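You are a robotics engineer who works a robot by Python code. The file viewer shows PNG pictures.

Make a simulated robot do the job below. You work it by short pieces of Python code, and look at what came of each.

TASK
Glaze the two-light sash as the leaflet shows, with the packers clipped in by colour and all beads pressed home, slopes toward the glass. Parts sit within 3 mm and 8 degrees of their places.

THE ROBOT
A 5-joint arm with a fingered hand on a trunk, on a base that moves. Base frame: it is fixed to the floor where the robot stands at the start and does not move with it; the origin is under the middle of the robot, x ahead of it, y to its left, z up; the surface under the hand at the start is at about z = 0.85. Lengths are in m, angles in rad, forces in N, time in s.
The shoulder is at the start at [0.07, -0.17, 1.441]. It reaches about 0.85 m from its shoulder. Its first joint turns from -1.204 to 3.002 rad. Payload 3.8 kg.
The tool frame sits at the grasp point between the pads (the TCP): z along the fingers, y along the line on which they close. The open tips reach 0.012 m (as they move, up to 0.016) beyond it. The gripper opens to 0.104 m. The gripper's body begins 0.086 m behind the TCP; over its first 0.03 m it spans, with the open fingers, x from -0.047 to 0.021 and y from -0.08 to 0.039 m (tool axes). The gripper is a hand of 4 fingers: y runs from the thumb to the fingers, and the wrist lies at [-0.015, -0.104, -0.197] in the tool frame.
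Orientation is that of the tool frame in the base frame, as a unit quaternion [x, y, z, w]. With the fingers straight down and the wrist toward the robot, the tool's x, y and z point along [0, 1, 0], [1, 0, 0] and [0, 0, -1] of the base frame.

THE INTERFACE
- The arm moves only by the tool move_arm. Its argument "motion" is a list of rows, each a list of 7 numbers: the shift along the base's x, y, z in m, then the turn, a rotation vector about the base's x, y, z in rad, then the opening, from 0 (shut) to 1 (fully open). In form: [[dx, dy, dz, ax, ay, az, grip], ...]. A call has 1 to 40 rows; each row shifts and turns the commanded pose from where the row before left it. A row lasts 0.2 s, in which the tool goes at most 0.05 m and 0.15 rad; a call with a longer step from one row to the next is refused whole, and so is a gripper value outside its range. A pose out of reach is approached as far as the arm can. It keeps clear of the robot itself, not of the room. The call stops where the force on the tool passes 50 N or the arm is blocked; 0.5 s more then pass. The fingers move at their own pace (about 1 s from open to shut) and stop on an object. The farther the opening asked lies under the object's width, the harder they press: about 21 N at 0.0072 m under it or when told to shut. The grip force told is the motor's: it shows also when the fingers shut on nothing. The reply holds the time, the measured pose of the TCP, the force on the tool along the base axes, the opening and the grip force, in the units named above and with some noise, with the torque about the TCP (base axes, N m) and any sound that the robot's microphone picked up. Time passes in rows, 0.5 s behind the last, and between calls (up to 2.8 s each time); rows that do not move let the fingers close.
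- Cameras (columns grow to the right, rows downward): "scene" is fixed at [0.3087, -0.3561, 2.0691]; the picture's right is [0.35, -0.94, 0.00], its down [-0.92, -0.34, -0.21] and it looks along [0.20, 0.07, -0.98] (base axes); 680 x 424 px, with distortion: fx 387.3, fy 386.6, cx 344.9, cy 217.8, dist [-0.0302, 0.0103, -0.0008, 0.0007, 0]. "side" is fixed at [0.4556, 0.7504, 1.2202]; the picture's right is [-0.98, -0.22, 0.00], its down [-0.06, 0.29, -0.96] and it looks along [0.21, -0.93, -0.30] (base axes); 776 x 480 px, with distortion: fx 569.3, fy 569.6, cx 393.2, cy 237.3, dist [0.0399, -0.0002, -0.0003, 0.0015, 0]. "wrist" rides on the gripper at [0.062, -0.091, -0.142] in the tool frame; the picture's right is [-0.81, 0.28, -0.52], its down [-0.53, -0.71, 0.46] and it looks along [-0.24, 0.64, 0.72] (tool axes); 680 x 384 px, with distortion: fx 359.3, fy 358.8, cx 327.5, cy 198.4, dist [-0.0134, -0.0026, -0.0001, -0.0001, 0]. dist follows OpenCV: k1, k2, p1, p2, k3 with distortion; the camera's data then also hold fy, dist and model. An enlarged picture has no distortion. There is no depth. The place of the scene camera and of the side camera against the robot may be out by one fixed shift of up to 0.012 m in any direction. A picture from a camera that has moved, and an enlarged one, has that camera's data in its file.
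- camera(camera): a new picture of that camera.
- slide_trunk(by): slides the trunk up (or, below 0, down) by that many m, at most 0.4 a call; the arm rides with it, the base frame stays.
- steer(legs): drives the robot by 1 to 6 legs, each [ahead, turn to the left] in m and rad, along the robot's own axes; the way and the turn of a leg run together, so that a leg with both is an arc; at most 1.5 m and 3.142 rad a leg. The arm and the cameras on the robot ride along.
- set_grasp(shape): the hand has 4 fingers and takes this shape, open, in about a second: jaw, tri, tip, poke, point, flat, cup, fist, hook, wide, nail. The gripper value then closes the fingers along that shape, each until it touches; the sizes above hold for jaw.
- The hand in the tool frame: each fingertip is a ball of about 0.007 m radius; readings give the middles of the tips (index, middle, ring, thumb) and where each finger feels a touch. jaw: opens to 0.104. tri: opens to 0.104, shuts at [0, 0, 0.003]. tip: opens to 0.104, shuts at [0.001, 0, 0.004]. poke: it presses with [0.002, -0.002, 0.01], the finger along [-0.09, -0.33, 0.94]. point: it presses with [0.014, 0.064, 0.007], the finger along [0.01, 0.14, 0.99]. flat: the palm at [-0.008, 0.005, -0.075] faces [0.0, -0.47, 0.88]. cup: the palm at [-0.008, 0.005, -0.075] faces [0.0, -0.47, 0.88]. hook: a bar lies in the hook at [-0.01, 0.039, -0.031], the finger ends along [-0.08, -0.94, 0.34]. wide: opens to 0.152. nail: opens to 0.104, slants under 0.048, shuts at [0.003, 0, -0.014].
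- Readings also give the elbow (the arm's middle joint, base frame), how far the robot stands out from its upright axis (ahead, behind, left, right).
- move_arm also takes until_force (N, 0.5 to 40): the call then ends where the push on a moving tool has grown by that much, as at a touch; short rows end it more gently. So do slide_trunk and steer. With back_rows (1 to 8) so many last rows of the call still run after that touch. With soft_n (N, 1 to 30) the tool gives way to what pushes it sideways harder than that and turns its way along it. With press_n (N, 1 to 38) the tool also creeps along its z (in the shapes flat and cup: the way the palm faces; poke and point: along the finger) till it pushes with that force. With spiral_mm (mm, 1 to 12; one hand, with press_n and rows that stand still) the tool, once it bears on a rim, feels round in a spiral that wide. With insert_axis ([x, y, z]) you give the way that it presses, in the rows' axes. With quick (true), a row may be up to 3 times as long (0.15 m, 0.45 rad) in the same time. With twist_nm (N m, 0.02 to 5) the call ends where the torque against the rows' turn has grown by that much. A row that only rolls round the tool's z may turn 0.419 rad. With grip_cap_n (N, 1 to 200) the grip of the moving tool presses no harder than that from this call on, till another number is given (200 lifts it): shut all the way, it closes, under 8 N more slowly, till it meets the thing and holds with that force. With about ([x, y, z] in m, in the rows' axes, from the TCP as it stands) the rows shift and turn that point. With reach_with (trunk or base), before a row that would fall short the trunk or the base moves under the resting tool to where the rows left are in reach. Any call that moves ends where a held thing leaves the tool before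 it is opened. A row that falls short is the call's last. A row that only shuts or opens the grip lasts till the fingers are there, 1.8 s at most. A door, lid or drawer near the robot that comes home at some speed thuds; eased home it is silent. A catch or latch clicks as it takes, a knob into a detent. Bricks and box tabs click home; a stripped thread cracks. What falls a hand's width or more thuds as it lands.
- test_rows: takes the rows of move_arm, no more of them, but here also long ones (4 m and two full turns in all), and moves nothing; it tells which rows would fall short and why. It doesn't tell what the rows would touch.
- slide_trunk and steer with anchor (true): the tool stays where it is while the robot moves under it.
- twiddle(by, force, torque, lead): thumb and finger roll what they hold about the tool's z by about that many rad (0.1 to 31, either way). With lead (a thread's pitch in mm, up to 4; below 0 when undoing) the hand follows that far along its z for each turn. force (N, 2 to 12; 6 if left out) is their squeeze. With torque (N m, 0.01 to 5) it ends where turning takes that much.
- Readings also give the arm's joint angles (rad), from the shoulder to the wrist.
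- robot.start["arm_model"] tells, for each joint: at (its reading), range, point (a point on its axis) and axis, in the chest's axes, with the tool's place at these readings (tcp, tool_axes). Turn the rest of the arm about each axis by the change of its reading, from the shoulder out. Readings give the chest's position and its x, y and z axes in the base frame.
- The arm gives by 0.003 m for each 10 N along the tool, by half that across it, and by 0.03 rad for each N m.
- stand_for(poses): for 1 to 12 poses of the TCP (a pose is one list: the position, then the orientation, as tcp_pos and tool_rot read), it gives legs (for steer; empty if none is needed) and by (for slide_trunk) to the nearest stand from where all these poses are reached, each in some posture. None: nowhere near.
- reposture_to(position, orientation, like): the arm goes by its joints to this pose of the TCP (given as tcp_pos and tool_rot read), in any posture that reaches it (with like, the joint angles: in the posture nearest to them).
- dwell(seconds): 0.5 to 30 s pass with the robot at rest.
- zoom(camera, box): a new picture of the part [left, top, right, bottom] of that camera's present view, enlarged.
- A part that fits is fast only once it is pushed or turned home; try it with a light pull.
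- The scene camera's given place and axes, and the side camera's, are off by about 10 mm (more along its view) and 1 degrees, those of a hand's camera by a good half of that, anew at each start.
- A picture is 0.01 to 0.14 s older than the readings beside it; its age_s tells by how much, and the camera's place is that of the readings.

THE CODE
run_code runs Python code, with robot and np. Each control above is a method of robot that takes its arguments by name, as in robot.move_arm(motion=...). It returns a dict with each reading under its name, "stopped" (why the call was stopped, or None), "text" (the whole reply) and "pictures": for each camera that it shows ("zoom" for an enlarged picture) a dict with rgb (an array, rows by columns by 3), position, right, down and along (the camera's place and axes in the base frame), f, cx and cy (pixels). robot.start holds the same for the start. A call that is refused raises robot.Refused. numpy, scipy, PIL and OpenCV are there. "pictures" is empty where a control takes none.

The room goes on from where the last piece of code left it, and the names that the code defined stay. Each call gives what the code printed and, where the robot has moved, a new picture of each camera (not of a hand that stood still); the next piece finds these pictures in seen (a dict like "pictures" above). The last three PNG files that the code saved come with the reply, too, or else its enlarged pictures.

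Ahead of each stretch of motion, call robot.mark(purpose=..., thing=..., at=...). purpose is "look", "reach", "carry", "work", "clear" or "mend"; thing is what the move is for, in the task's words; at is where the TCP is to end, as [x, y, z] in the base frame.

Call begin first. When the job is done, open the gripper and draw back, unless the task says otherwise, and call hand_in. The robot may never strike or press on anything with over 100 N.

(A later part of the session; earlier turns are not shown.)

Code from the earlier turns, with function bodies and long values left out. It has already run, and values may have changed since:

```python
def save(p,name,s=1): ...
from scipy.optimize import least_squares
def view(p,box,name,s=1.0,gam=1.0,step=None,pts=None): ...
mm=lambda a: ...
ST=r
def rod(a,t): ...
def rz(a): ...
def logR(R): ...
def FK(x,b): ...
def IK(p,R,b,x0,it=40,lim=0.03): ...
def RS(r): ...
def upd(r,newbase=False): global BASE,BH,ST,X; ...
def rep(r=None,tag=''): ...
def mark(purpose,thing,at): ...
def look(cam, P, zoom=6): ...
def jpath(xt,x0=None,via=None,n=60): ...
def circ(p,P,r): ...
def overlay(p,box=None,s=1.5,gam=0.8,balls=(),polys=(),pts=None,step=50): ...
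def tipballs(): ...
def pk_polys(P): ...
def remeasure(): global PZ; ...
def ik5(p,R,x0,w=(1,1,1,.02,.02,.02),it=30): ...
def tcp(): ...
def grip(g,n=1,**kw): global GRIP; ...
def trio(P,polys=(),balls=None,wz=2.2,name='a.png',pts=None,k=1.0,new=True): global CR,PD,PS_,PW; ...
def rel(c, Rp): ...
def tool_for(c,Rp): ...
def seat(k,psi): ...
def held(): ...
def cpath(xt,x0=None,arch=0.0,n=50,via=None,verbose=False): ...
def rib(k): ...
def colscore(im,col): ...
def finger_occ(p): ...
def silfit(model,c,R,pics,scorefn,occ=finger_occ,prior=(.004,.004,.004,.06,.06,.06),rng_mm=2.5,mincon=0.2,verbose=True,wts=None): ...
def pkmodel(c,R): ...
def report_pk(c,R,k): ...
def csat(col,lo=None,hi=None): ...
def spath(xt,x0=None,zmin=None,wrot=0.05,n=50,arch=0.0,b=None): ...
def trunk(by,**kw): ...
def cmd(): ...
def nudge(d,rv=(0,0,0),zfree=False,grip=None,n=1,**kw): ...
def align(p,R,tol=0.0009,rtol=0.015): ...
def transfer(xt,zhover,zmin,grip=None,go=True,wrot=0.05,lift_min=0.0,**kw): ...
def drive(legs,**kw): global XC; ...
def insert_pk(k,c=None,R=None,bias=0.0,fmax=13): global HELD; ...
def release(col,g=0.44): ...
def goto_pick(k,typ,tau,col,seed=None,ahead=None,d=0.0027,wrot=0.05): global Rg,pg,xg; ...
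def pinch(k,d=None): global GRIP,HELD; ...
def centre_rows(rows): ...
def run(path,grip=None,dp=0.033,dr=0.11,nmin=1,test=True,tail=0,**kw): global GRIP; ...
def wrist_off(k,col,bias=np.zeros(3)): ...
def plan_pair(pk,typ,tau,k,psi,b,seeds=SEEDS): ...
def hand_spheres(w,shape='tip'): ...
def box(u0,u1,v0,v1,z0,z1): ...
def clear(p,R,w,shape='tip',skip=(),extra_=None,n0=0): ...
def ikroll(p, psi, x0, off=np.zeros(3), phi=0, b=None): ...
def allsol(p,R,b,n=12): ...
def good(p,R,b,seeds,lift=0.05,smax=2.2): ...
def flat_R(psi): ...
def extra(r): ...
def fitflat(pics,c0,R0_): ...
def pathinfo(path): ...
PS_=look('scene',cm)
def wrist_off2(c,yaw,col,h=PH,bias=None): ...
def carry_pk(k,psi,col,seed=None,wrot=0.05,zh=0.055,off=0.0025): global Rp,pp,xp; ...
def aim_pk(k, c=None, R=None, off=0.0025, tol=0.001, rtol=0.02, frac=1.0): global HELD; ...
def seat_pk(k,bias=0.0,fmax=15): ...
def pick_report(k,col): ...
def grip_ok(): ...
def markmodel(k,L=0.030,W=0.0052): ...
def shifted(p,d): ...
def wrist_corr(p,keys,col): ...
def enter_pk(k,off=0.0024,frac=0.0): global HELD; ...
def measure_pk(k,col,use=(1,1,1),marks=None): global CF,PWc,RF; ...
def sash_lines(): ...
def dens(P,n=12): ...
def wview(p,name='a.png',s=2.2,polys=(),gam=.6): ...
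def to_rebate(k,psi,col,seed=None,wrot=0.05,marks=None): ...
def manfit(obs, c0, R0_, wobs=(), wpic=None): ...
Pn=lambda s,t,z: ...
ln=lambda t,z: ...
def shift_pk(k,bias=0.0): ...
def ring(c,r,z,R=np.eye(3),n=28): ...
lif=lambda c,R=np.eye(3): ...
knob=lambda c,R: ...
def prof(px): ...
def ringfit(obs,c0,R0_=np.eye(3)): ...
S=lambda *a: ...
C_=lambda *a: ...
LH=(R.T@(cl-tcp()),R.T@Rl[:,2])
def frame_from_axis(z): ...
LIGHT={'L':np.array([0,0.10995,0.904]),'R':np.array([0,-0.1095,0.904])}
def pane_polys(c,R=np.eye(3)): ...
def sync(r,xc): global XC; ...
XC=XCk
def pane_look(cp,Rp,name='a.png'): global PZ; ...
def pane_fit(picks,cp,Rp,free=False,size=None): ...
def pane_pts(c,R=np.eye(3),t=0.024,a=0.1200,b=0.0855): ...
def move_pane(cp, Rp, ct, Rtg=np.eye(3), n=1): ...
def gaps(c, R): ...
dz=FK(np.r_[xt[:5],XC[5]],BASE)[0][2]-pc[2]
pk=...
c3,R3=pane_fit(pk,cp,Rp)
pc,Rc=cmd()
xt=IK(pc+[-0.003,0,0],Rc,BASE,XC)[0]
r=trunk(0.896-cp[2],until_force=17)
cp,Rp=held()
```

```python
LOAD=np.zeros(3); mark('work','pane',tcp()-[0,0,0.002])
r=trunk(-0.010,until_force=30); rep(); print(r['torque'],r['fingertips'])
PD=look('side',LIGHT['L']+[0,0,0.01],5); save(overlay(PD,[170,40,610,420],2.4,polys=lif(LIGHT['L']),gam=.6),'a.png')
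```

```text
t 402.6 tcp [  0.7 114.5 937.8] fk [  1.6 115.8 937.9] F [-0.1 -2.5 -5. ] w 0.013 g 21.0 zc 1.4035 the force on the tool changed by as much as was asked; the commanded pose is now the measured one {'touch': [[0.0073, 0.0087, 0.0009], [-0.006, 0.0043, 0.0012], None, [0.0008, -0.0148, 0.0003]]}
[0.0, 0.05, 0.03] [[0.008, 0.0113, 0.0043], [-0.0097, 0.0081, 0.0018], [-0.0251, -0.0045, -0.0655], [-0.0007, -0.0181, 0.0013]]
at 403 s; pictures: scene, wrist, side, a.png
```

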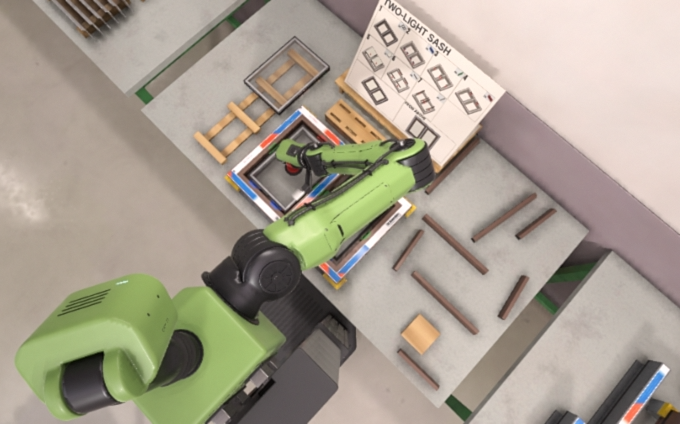

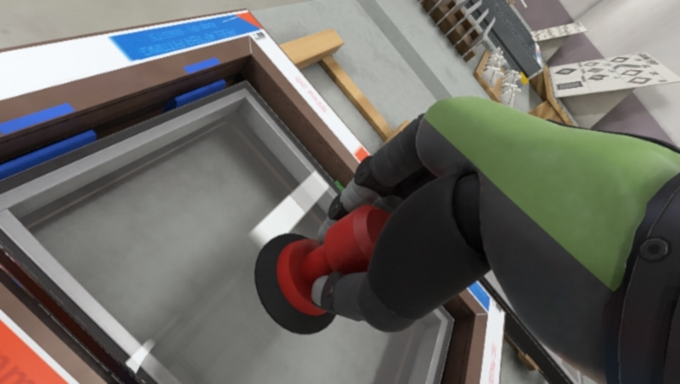

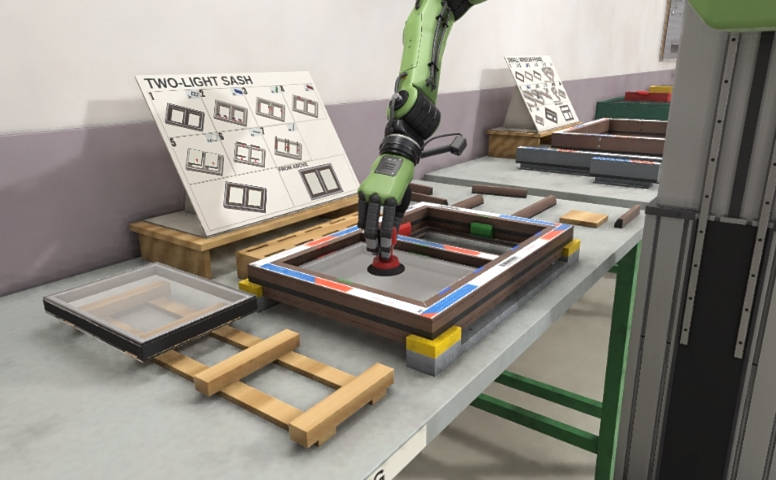

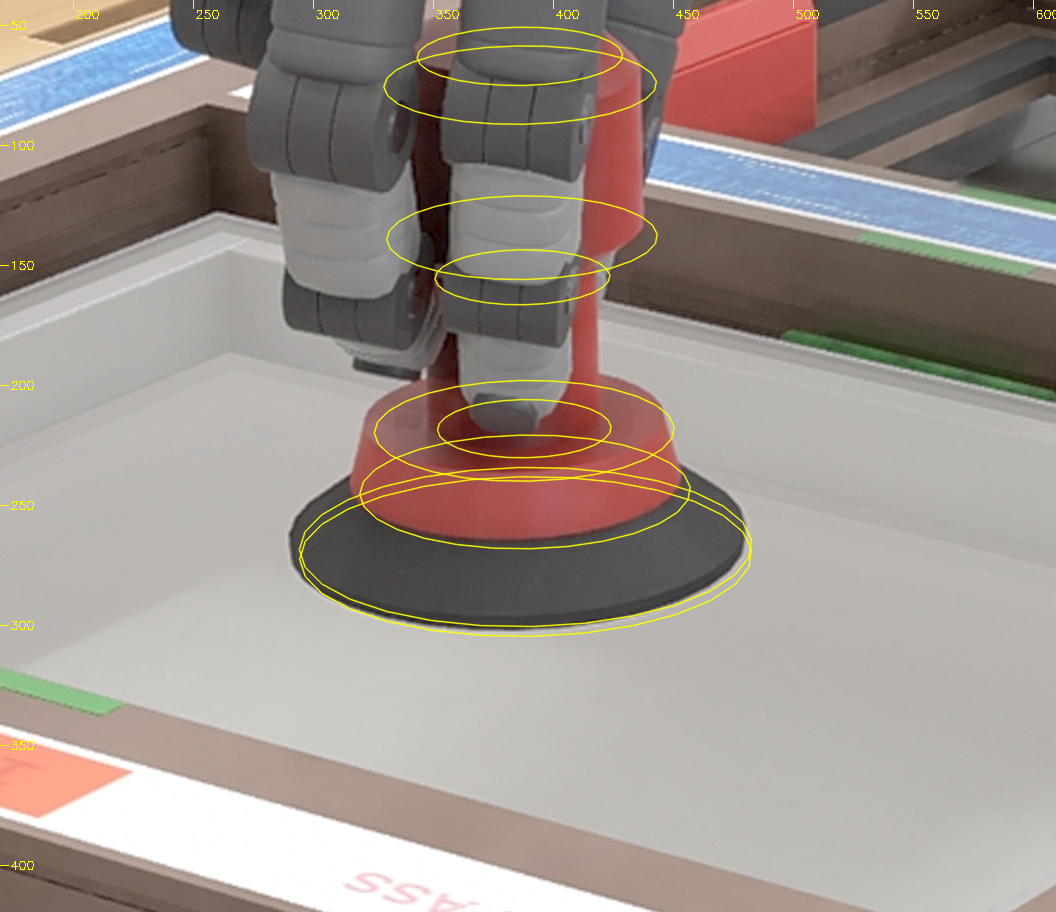

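```python
r=trunk(0.005,until_force=30); rep(); print(r['torque'])
PD=look('side',LIGHT['L']+[0,0,0.01],5); save(overlay(PD,[170,40,610,420],2.4,polys=lif(LIGHT['L']),gam=.6),'a.png')
```

```text
t 403.6 tcp [  1.3 115.5 942.8] fk [  1.7 114.7 942.8] F [-1.1 -2.2 -9.2] w 0.0124 g 21.1 zc 1.4095  {'touch': [[0.0069, 0.0099, -0.0011], [-0.0065, 0.0048, 0.0012], None, [0.0013, -0.0144, 0.0001]]}
[0.01, 0.0, 0.05]
at 404 s; pictures: scene, wrist, side, a.png
```

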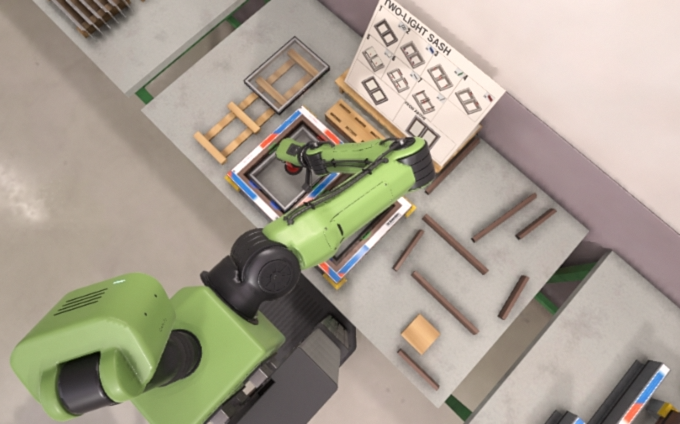

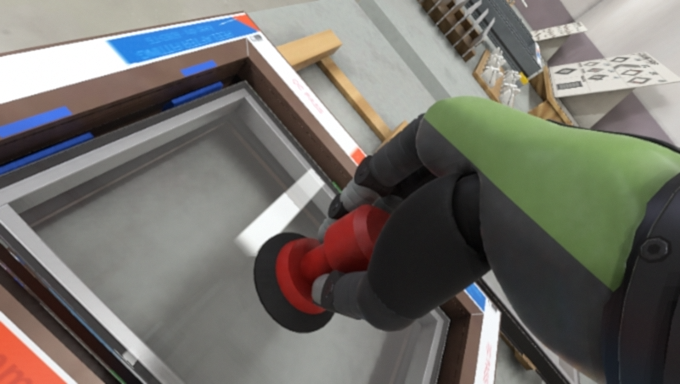

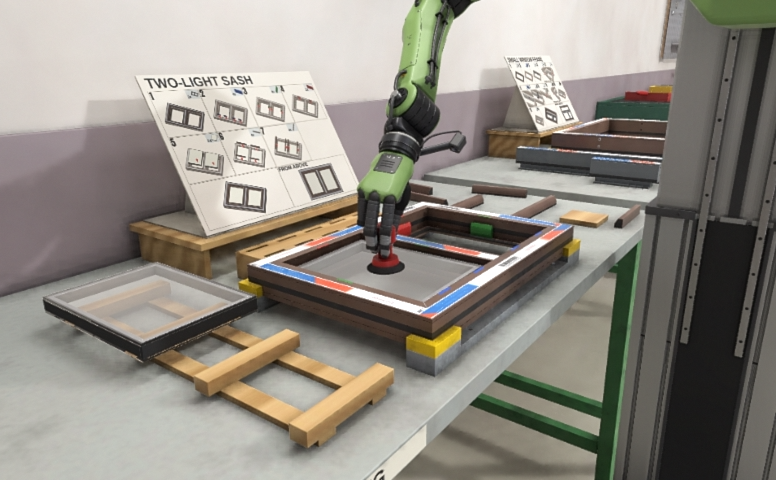

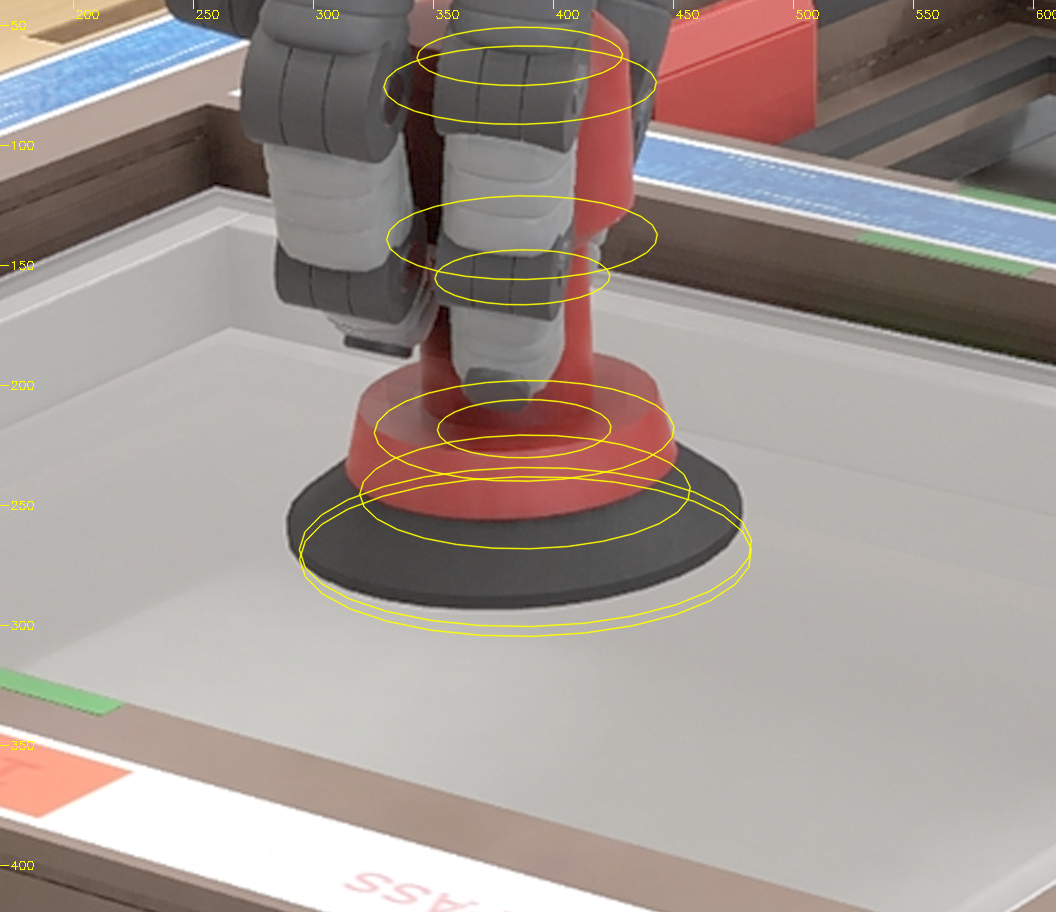

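```python
mark('work','suction lifter (peel it off the pane)',LIGHT['L']+[0,-0.006,0.037])
trunk(-0.0075); rep()
def tilt_path(piv,axis,ang,free,n=9):
    # turn the commanded pose about piv; the turn about 'free' (world axis) is left to the arm
    pc,Rc=cmd(); xs=[XC.copy()]; ex=[]
    for a in np.linspace(0,ang,n)[1:]:
        Q=rod(axis,a); p=piv+Q@(pc-piv); R=Q@Rc
        def f(q):
            pp,RR,_,_=FK(np.r_[q,XC[5]],BASE); e=logR(RR@R.T); return np.r_[pp-p,0.1*(e-free*(e@free))]
        s=least_squares(f,xs[-1][:5]); xs.append(np.r_[s.x,XC[5]]); ex.append((np.degrees(logR(FK(xs[-1],BASE)[1]@R.T)@free).round(1),np.linalg.norm(s.fun).round(5)))
    print(ex[-1],xs[-1]); return np.array(xs)
Rc=cmd()[1]; yh=Rc[:,1]*[1,1,0]; yh/=np.linalg.norm(yh); xh=np.array([yh[1],-yh[0],0]); cb=np.array([0.001,0.111,0.905]); print(yh,xh)
for sg in(1,-1):
    for free in(yh,np.array([0,0,1.])): tp=tilt_path(cb-sg*0.028*yh,xh,sg*np.radians(12),free)
for sg in(1,-1): tp=tilt_path(cb+sg*0.028*xh,yh,sg*np.radians(12),np.array([0,0,1.]));tp=tilt_path(cb+sg*0.028*xh,yh,sg*np.radians(12),xh)
```

```text
t 404.3 tcp [  1.3 115.7 938.5] fk [  1.8 117.3 937.9] F [ 1.3 -8.   9. ] w 0.013 g 20.6 zc 1.4017  {'touch': [[0.0071, 0.0075, 0.0022], [-0.0054, 0.0055, 0.0012], None, [0.0008, -0.0148, 0.0013]]}
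[-0.2742  0.9617  0.    ] [0.9617 0.2742 0.    ]
(np.float64(26.3), np.float64(0.0)) [-0.8098  1.2165  1.581   0.4131  1.3276  1.401 ]
(np.float64(24.1), np.float64(0.0)) [-0.8534  1.2866  1.6419  0.4098  0.758   1.401 ]
(np.float64(-27.2), np.float64(0.0)) [-0.5405  0.8089  2.1059 -0.9991  0.1902  1.401 ]
(np.float64(18.7), np.float64(0.01208)) [-1.0421  1.7428  1.8793 -0.0988  1.1616  1.401 ]
(np.float64(-3.4), np.float64(0.0)) [-0.8929  1.4012  1.7929 -0.0147  1.314   1.401 ]
(np.float64(2.1), np.float64(0.0)) [-0.8804  1.3772  1.7581  0.0681  1.2475  1.401 ]
(np.float64(33.3), np.float64(0.0)) [-0.9114  1.3946  1.8246  0.1022  0.554   1.401 ]
(np.float64(-2.4), np.float64(0.0)) [-0.795   1.18    2.0497 -0.5471  0.7673  1.401 ]
at 404 s; pictures: scene, wrist, side
```

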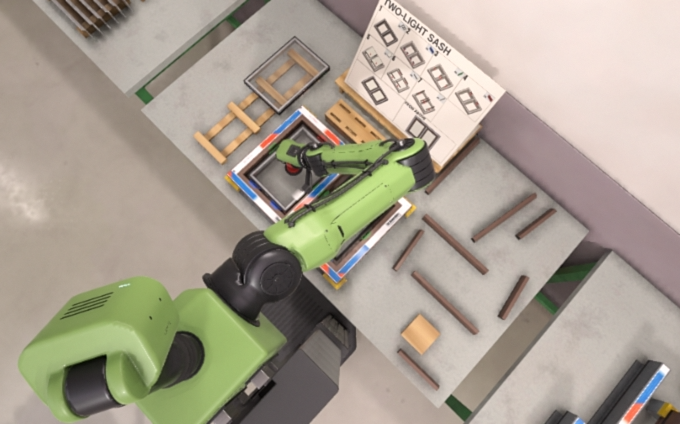

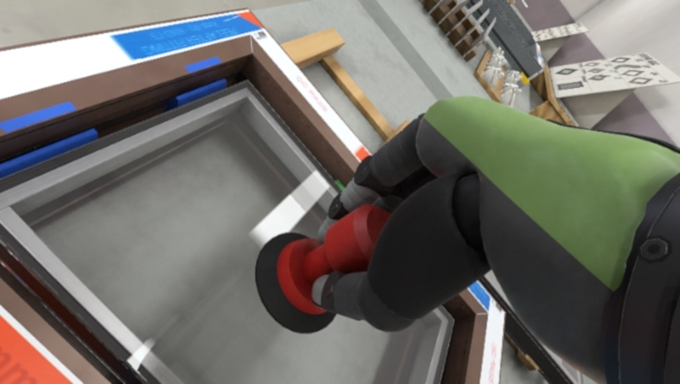

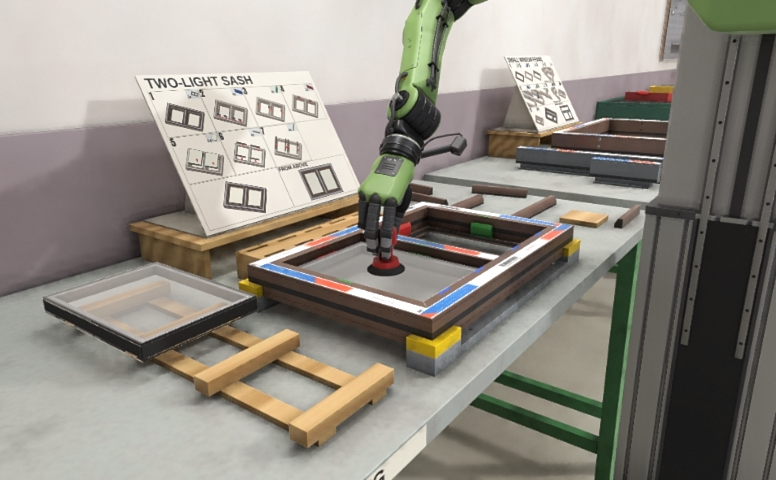

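```python
def tilt_path(piv,axis,ang,free,d=np.zeros(3),n=9):
    pc,Rc=cmd(); xs=[XC.copy()]
    for t in np.linspace(0,1,n)[1:]:
        Q=rod(axis,ang*t); p=piv+Q@(pc+d*min(1,3*t)-piv); R=Q@Rc
        def f(q):
            pp,RR,_,_=FK(np.r_[q,XC[5]],BASE); e=logR(RR@R.T); return np.r_[pp-p,0.1*(e-free*(e@free))]
        s=least_squares(f,xs[-1][:5]); xs.append(np.r_[s.x,XC[5]])
    print('extra',np.degrees(logR(FK(xs[-1],BASE)[1]@R.T)@free).round(1),np.linalg.norm(s.fun).round(5),mm(FK(xs[-1],BASE)[0]-pc)); return np.array(xs)
print(mm(cmd()[0]))
tp=tilt_path(cb+[0.006,0,0],np.array([0,1.,0]),np.radians(17),np.array([1.,0,0]),d=np.array([0,-0.003,0.0015]))
r=run(tp,dr=0.035,until_force=22); rep(); print(r['torque'],r['fingertips'])
PD=look('side',LIGHT['L']+[0,0,0.01],5); save(overlay(PD,[170,40,610,420],2.4,polys=lif(LIGHT['L']),gam=.6),'a.png')
```

```text
[  1.6 115.6 935.4]
extra 0.9 0.0 [ 9.6 -3.   1.7]
   band -4.0..3.0 mm
 t 406.9 tcp [  6.1 113.8 940.8] fk [  8.4 113.1 940.3] F [-5.3 -2.2  2.4] w 0.0129 g 21.0 zc 1.4036  {'touch': [[0.0091, 0.0138, -0.0047], [-0.0052, 0.0046, 0.0046], None, [0.0017, -0.0131, 0.002]]}
[-0.25, -0.15, 0.02] [[0.0093, 0.0137, 0.003], [-0.0082, 0.0079, 0.0011], [-0.0251, -0.0045, -0.0655], [0.0017, -0.0173, 0.0024]]
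at 407 s; pictures: scene, wrist, side, a.png
```

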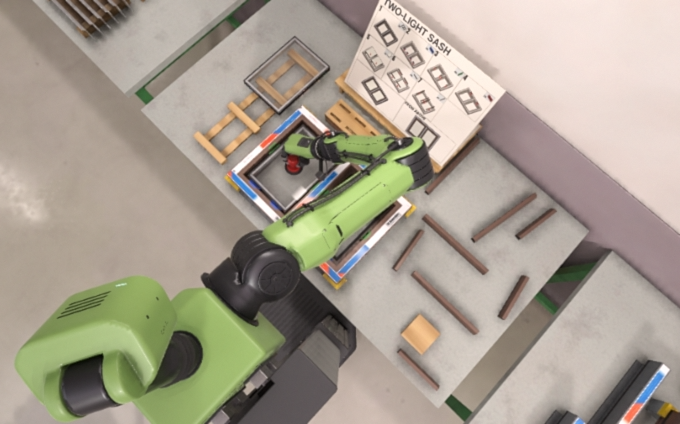

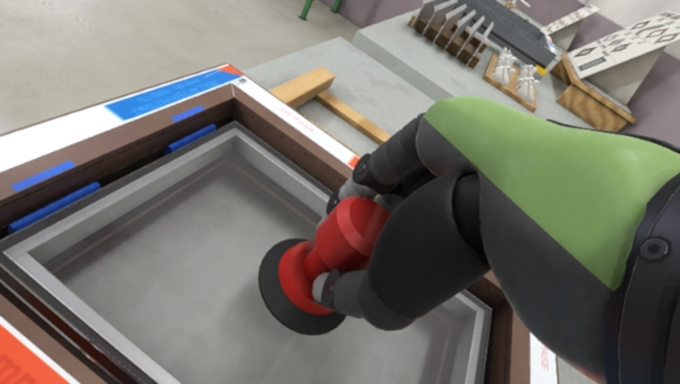

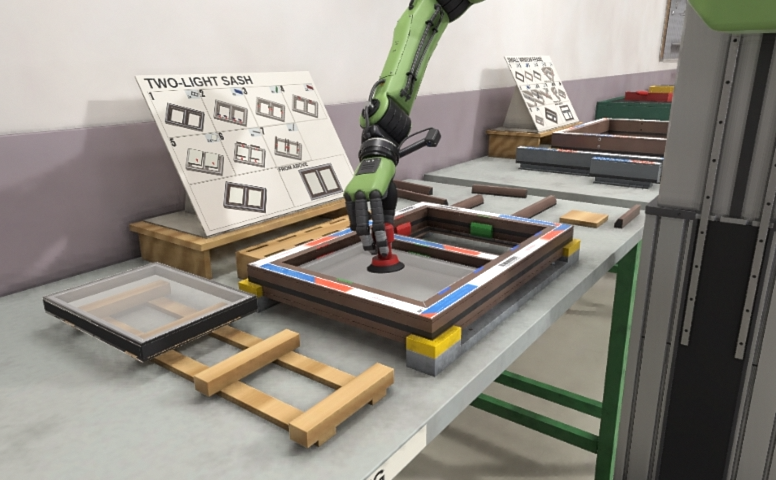

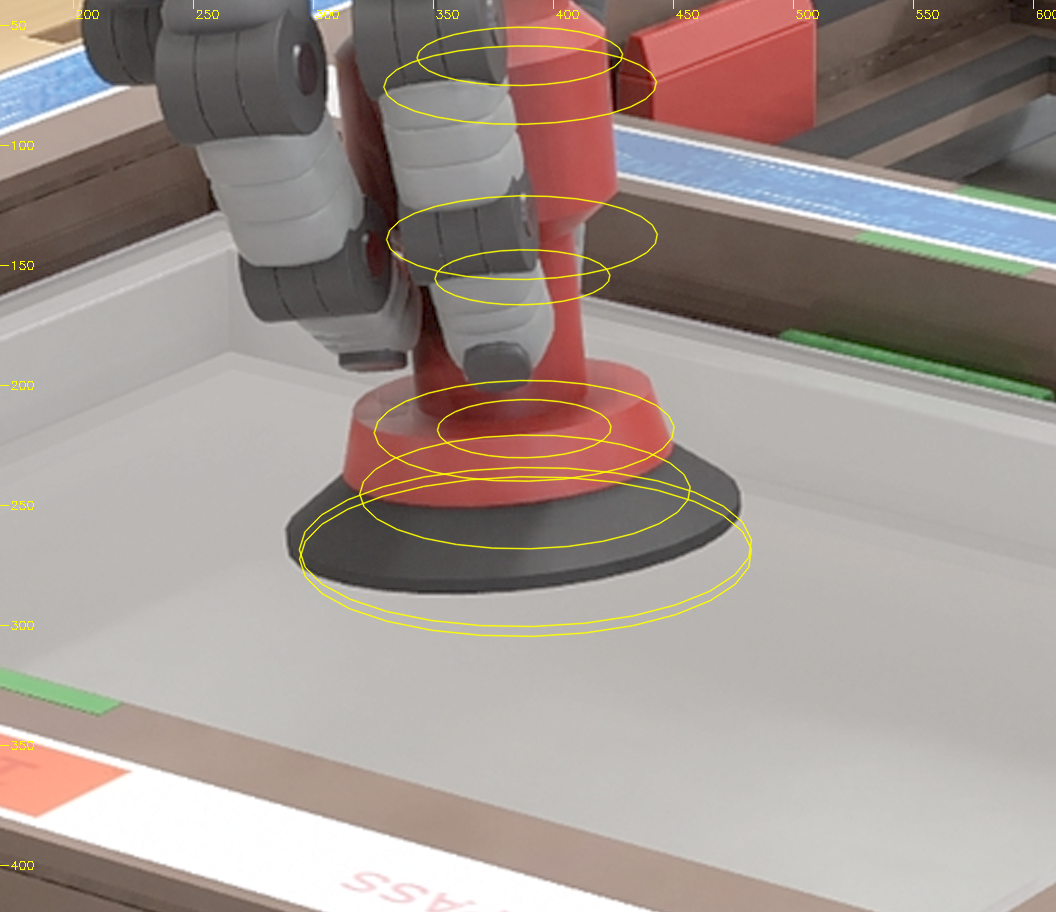

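```python
mark('clear','suction lifter',tcp()+[0,0,0.04])
r=trunk(0.012,until_force=9); rep(); print(r['torque'])
if abs(ST['contact_force'][2])<3:
    trunk(0.035); rep()
R=RS(ST); c=tcp()+R@LH[0]; Rl=R@frame_from_axis(LH[1])
trio(c+[0,0,0.03],polys=lif(c,Rl),k=1.3,wz=1.6,name='a.png')
save(np.hstack([view(PD,[240,70,540,400],None,2.6,.7,20),view(PS_,[240,90,450,305],None,4,.7,20)[:858]]),'b.png')
```

```text
t 408.1 tcp [  9.7 111.9 949.1] fk [ 10.4 112.2 949.3] F [-4.7 -2.6 -7.9] w 0.0124 g 20.6 zc 1.4135  {'touch': [[0.0092, 0.013, -0.0039], [-0.0047, 0.0049, 0.0045], None, [0.0009, -0.0129, 0.0005]]}
[-0.17, -0.08, -0.05]
at 408 s; pictures: scene, wrist, side, a.png, b.png
```

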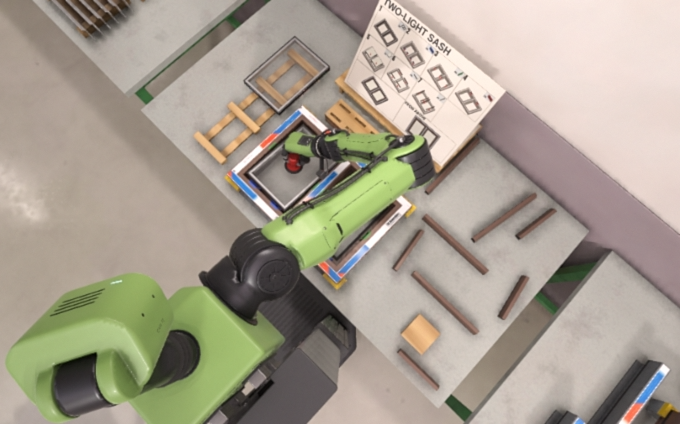

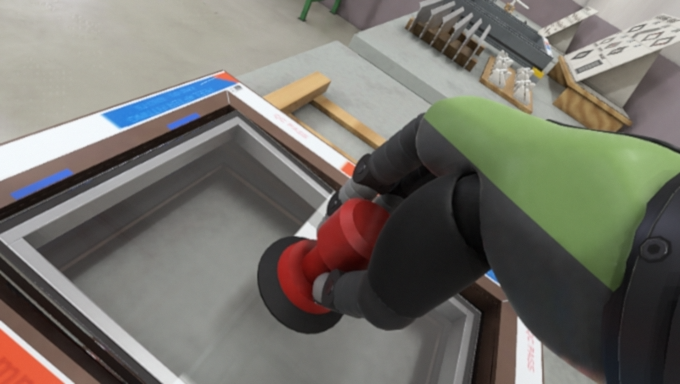

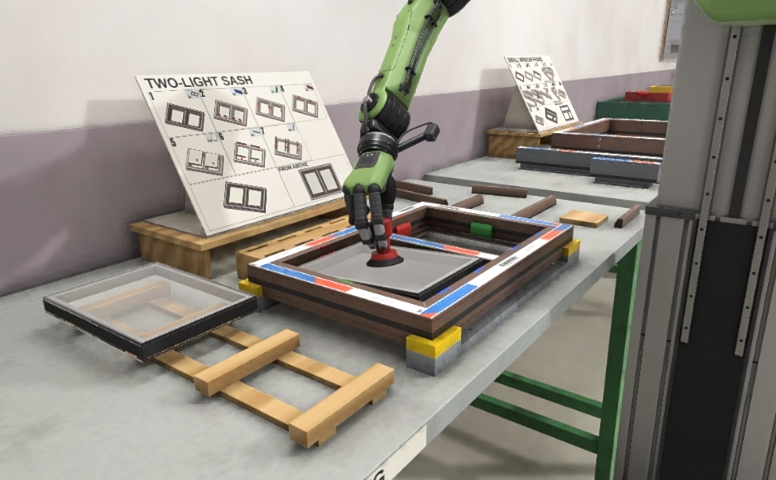

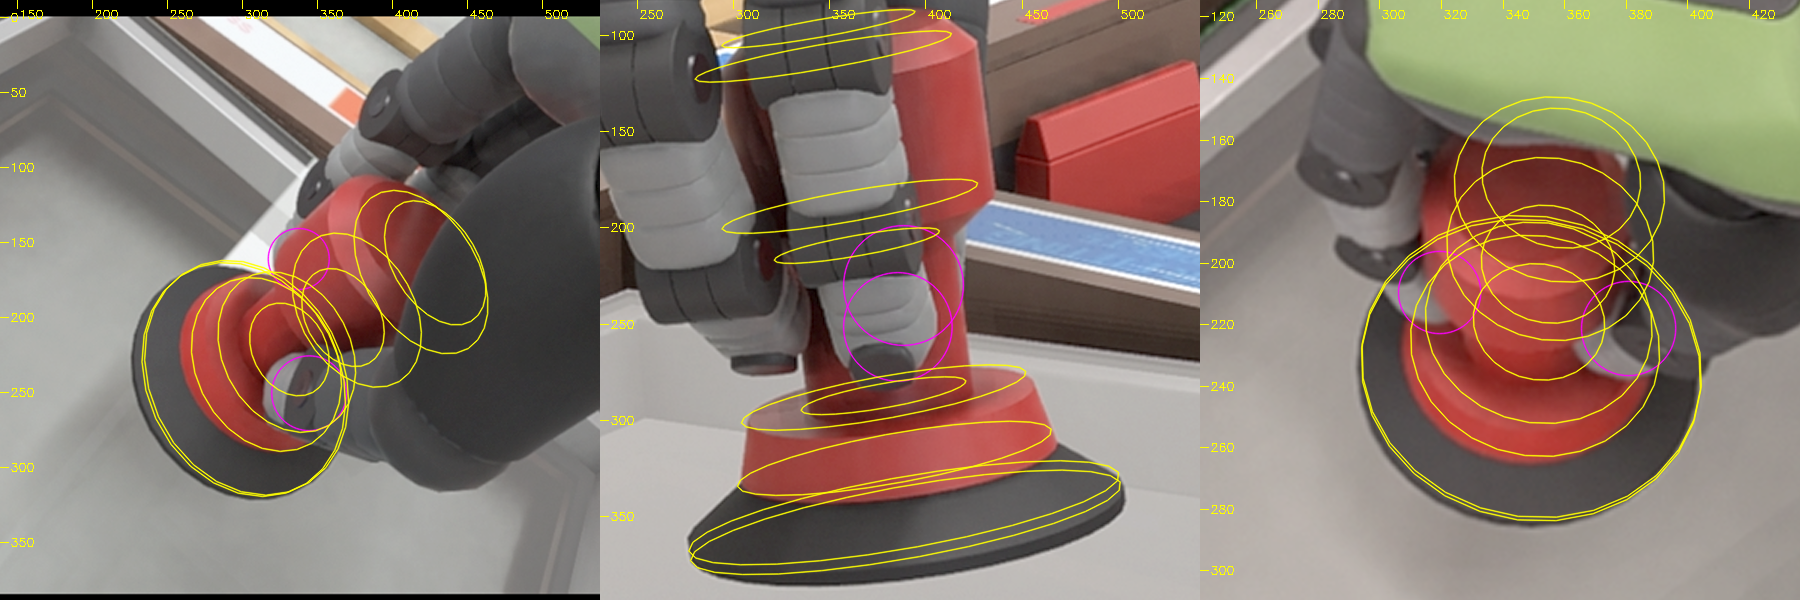

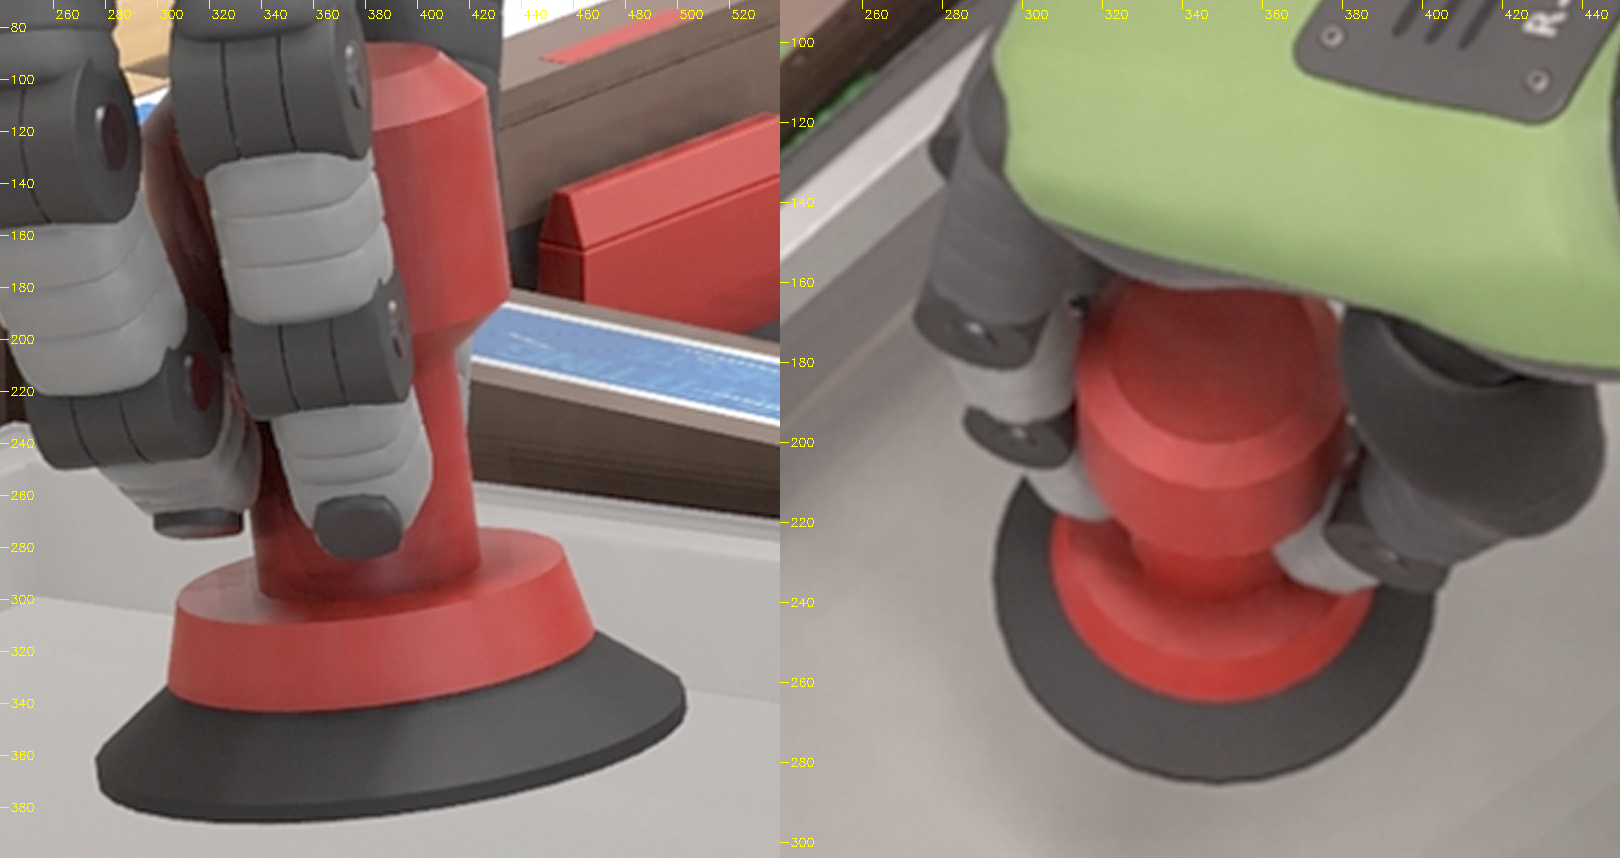

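```python
mark('mend','pane',tcp()-[0,0,0.01])
r=trunk(-0.0108); rep(); print(r['torque'],mm(cmd()[0]))
pane_look(LIGHT['L']+[0,0,0.001],np.eye(3))
```

```text
t 408.9 tcp [  7.2 111.8 940.2] fk [  8.7 113.4 939.7] F [-7.9 -1.9 -3.1] w 0.0124 g 21.2 zc 1.4027  {'touch': [[0.0102, 0.014, -0.0052], [-0.0046, 0.0038, 0.0051], None, [0.0016, -0.013, 0.0021]]}
[-0.28, -0.11, -0.03] [ 10.8 112.6 938.3]
at 409 s; pictures: scene, wrist, side, a.png
```

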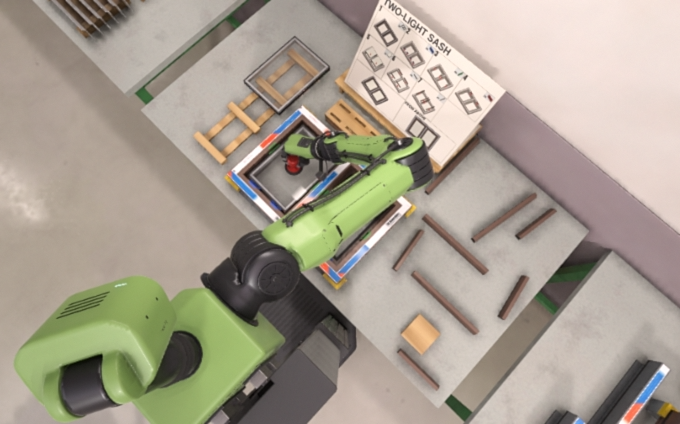

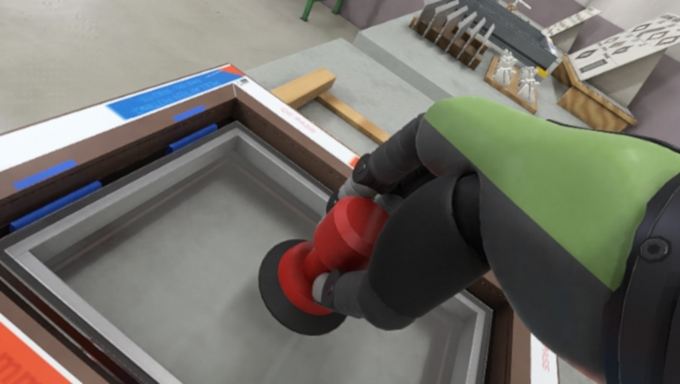

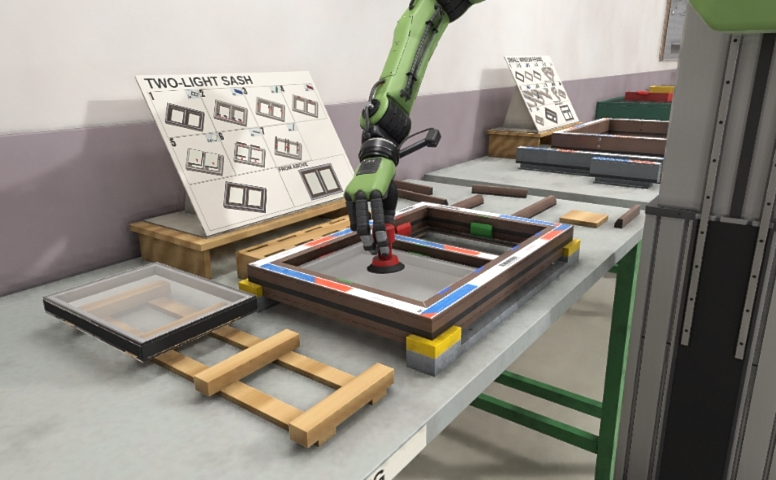

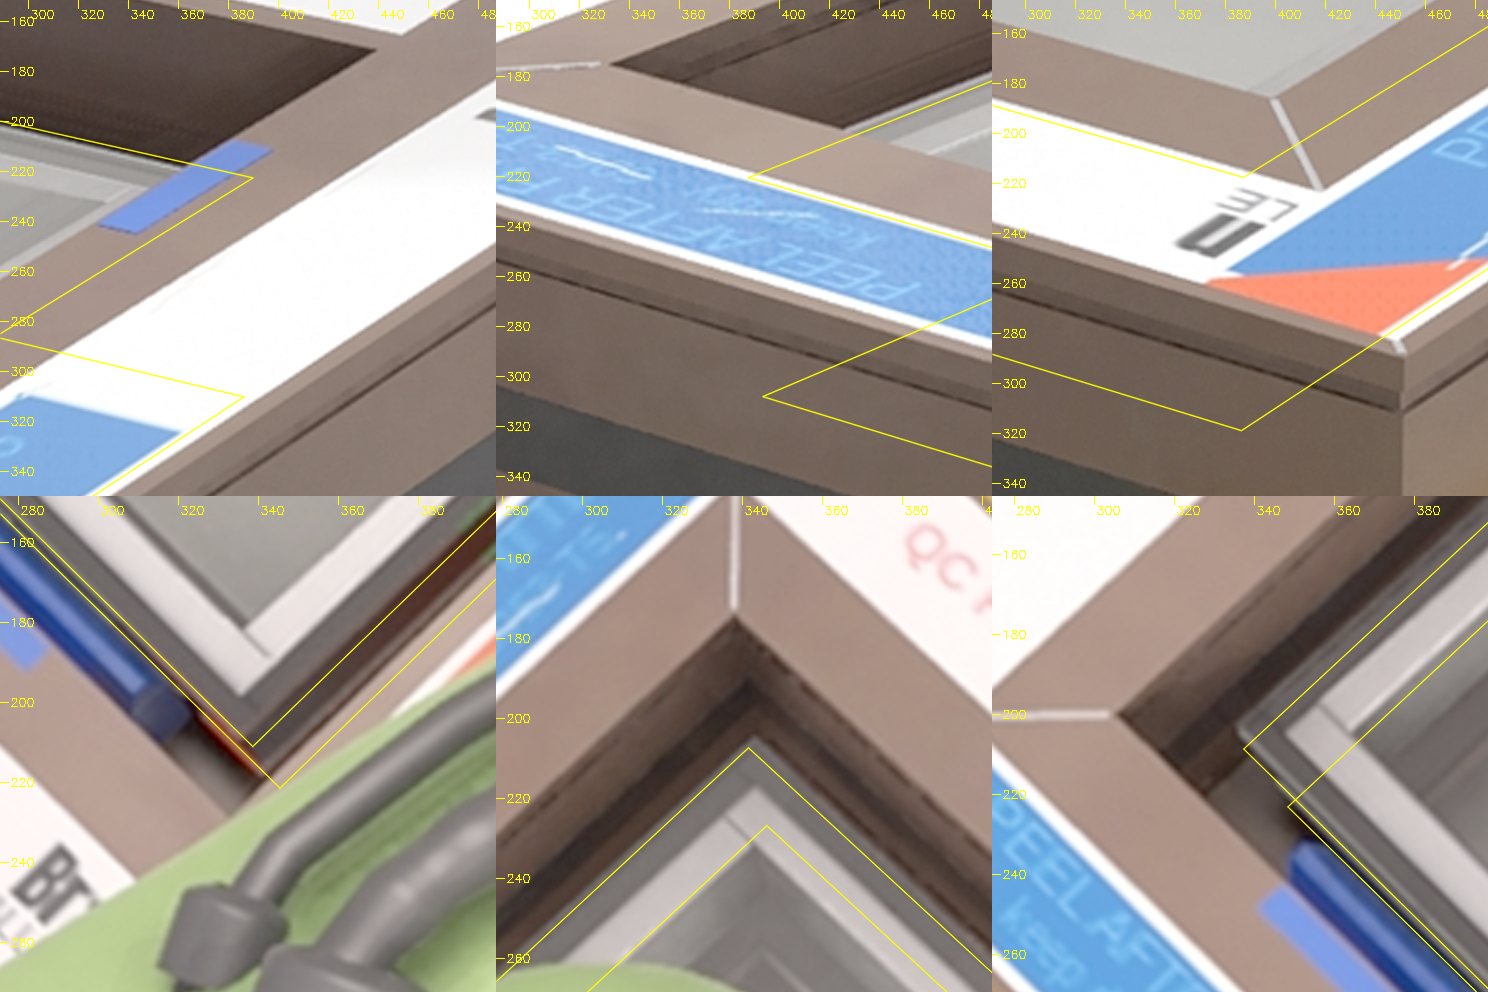

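```python
mark('work','suction lifter (peel it off the pane)',tcp()+[0.011,0,0.001])
tp=tilt_path(np.array([0.018,0.111,0.905]),np.array([0,1.,0]),np.radians(12),np.array([1.,0,0]),d=np.array([0.003,-0.0005,0.0]))
print(pathinfo(tp))
r=run(tp,dr=0.035,until_force=18); rep(); print(r['torque'],r['fingertips'])
PD=look('side',LIGHT['L']+[0,0,0.01],5); save(overlay(PD,[170,40,610,420],2.4,polys=lif(LIGHT['L']),gam=.6),'a.png')
```

```text
extra 24.5 0.0 [10.  -0.5  0.1]
{'zmin': 0.938, 'zmax': 0.939, 'end': [20.8, 112.1, 938.4], 'clear': 0.08, 'tilt': 39.8, 'jump': 0.165}
   band -3.5..3.0 mm
 t 411.6 tcp [ 20.5 112.7 944.3] fk [ 19.8 113.  944.5] F [1.  0.2 0.7] w 0.0124 g 20.5 zc 1.4057 stopped in row 11: the force on the tool changed by as much as was asked; the commanded pose now lies on the row's line, as far along as the tool got {'touch': [[0.0058, 0.0122, -0.001], [-0.0053, 0.003, 0.0058], None, [0.0019, -0.0131, 0.0]]}
[-0.02, -0.01, -0.01] [[0.0086, 0.0124, 0.0038], [-0.0096, 0.0059, 0.0018], [-0.0251, -0.0045, -0.0655], [0.0008, -0.0168, 0.0017]]
at 412 s; pictures: scene, wrist, side, a.png
```

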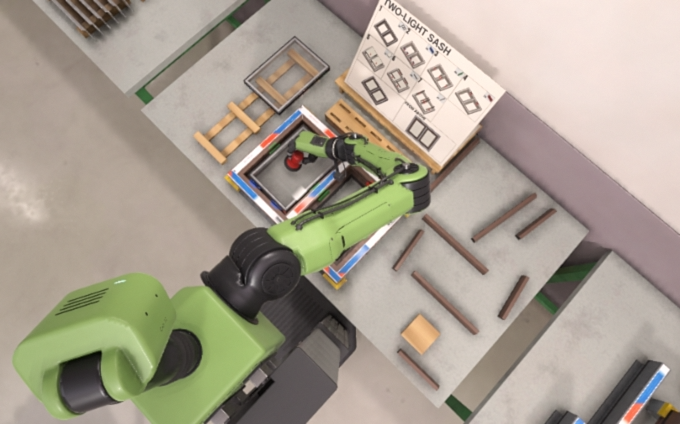

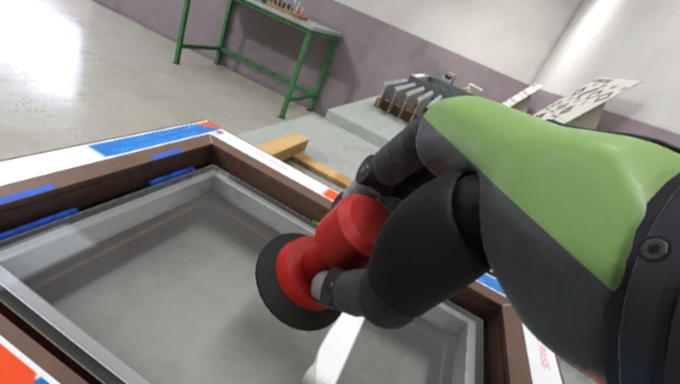

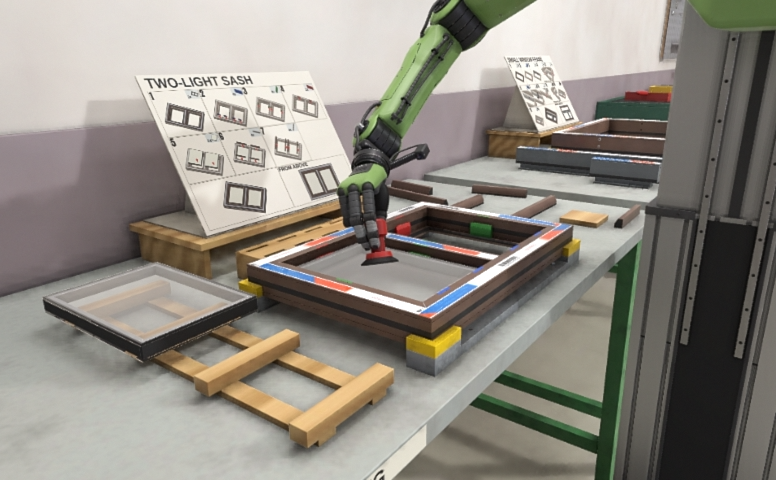

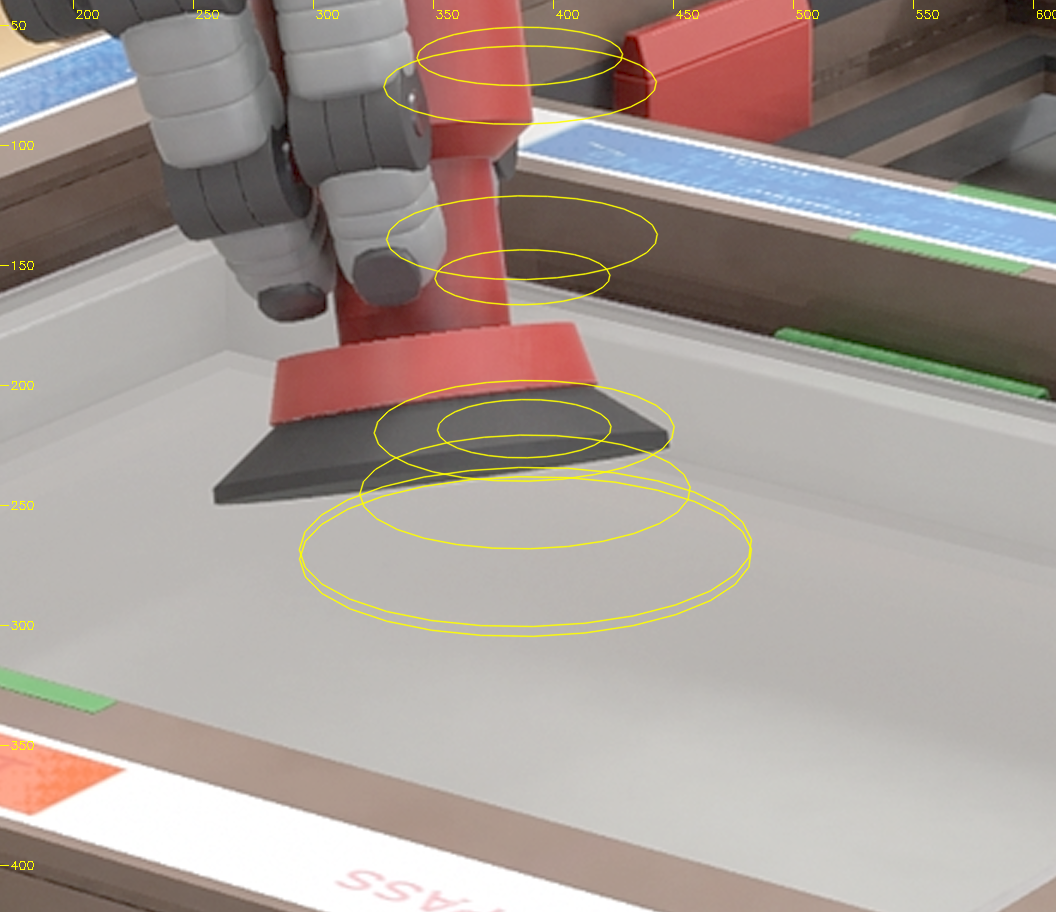

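```python
mark('clear','suction lifter',tcp()+[0,0,0.05])
r=trunk(0.012,until_force=6); rep(); print(r['torque'])
assert abs(ST['contact_force'][2])<3 and not r['stopped']
trunk(0.045); rep()
R=RS(ST); c=tcp()+R@LH[0]; Rl=R@frame_from_axis(LH[1])
trio(c+[0,0,0.03],polys=lif(c,Rl),k=1.3,wz=1.6,name='a.png')
save(np.hstack([view(PD,[240,70,540,400],None,2.6,.7,20),view(PS_,[240,90,450,305],None,4,.7,20)[:858]]),'b.png')
```

```text
t 412.9 tcp [ 18.6 113.7 954.7] fk [ 19.1 113.3 954.5] F [-0.1  0.4 -0.3] w 0.0119 g 20.5 zc 1.4146  {'touch': [[0.0101, 0.0106, -0.0005], [-0.0042, 0.0038, 0.0037], None, [0.0004, -0.0131, -0.0018]]}
[0.01, 0.02, -0.01]
 t 414.1 tcp [ 18.7 114.5 998.4] fk [ 18.7 113.8 998.3] F [ 0.   0.4 -0.9] w 0.0131 g 21.2 zc 1.4591  {'touch': [[0.0061, 0.0104, 0.0014], [-0.0039, 0.0024, 0.0043], None, [0.0022, -0.0127, 0.0004]]}
at 414 s; pictures: scene, wrist, side, a.png, b.png
```

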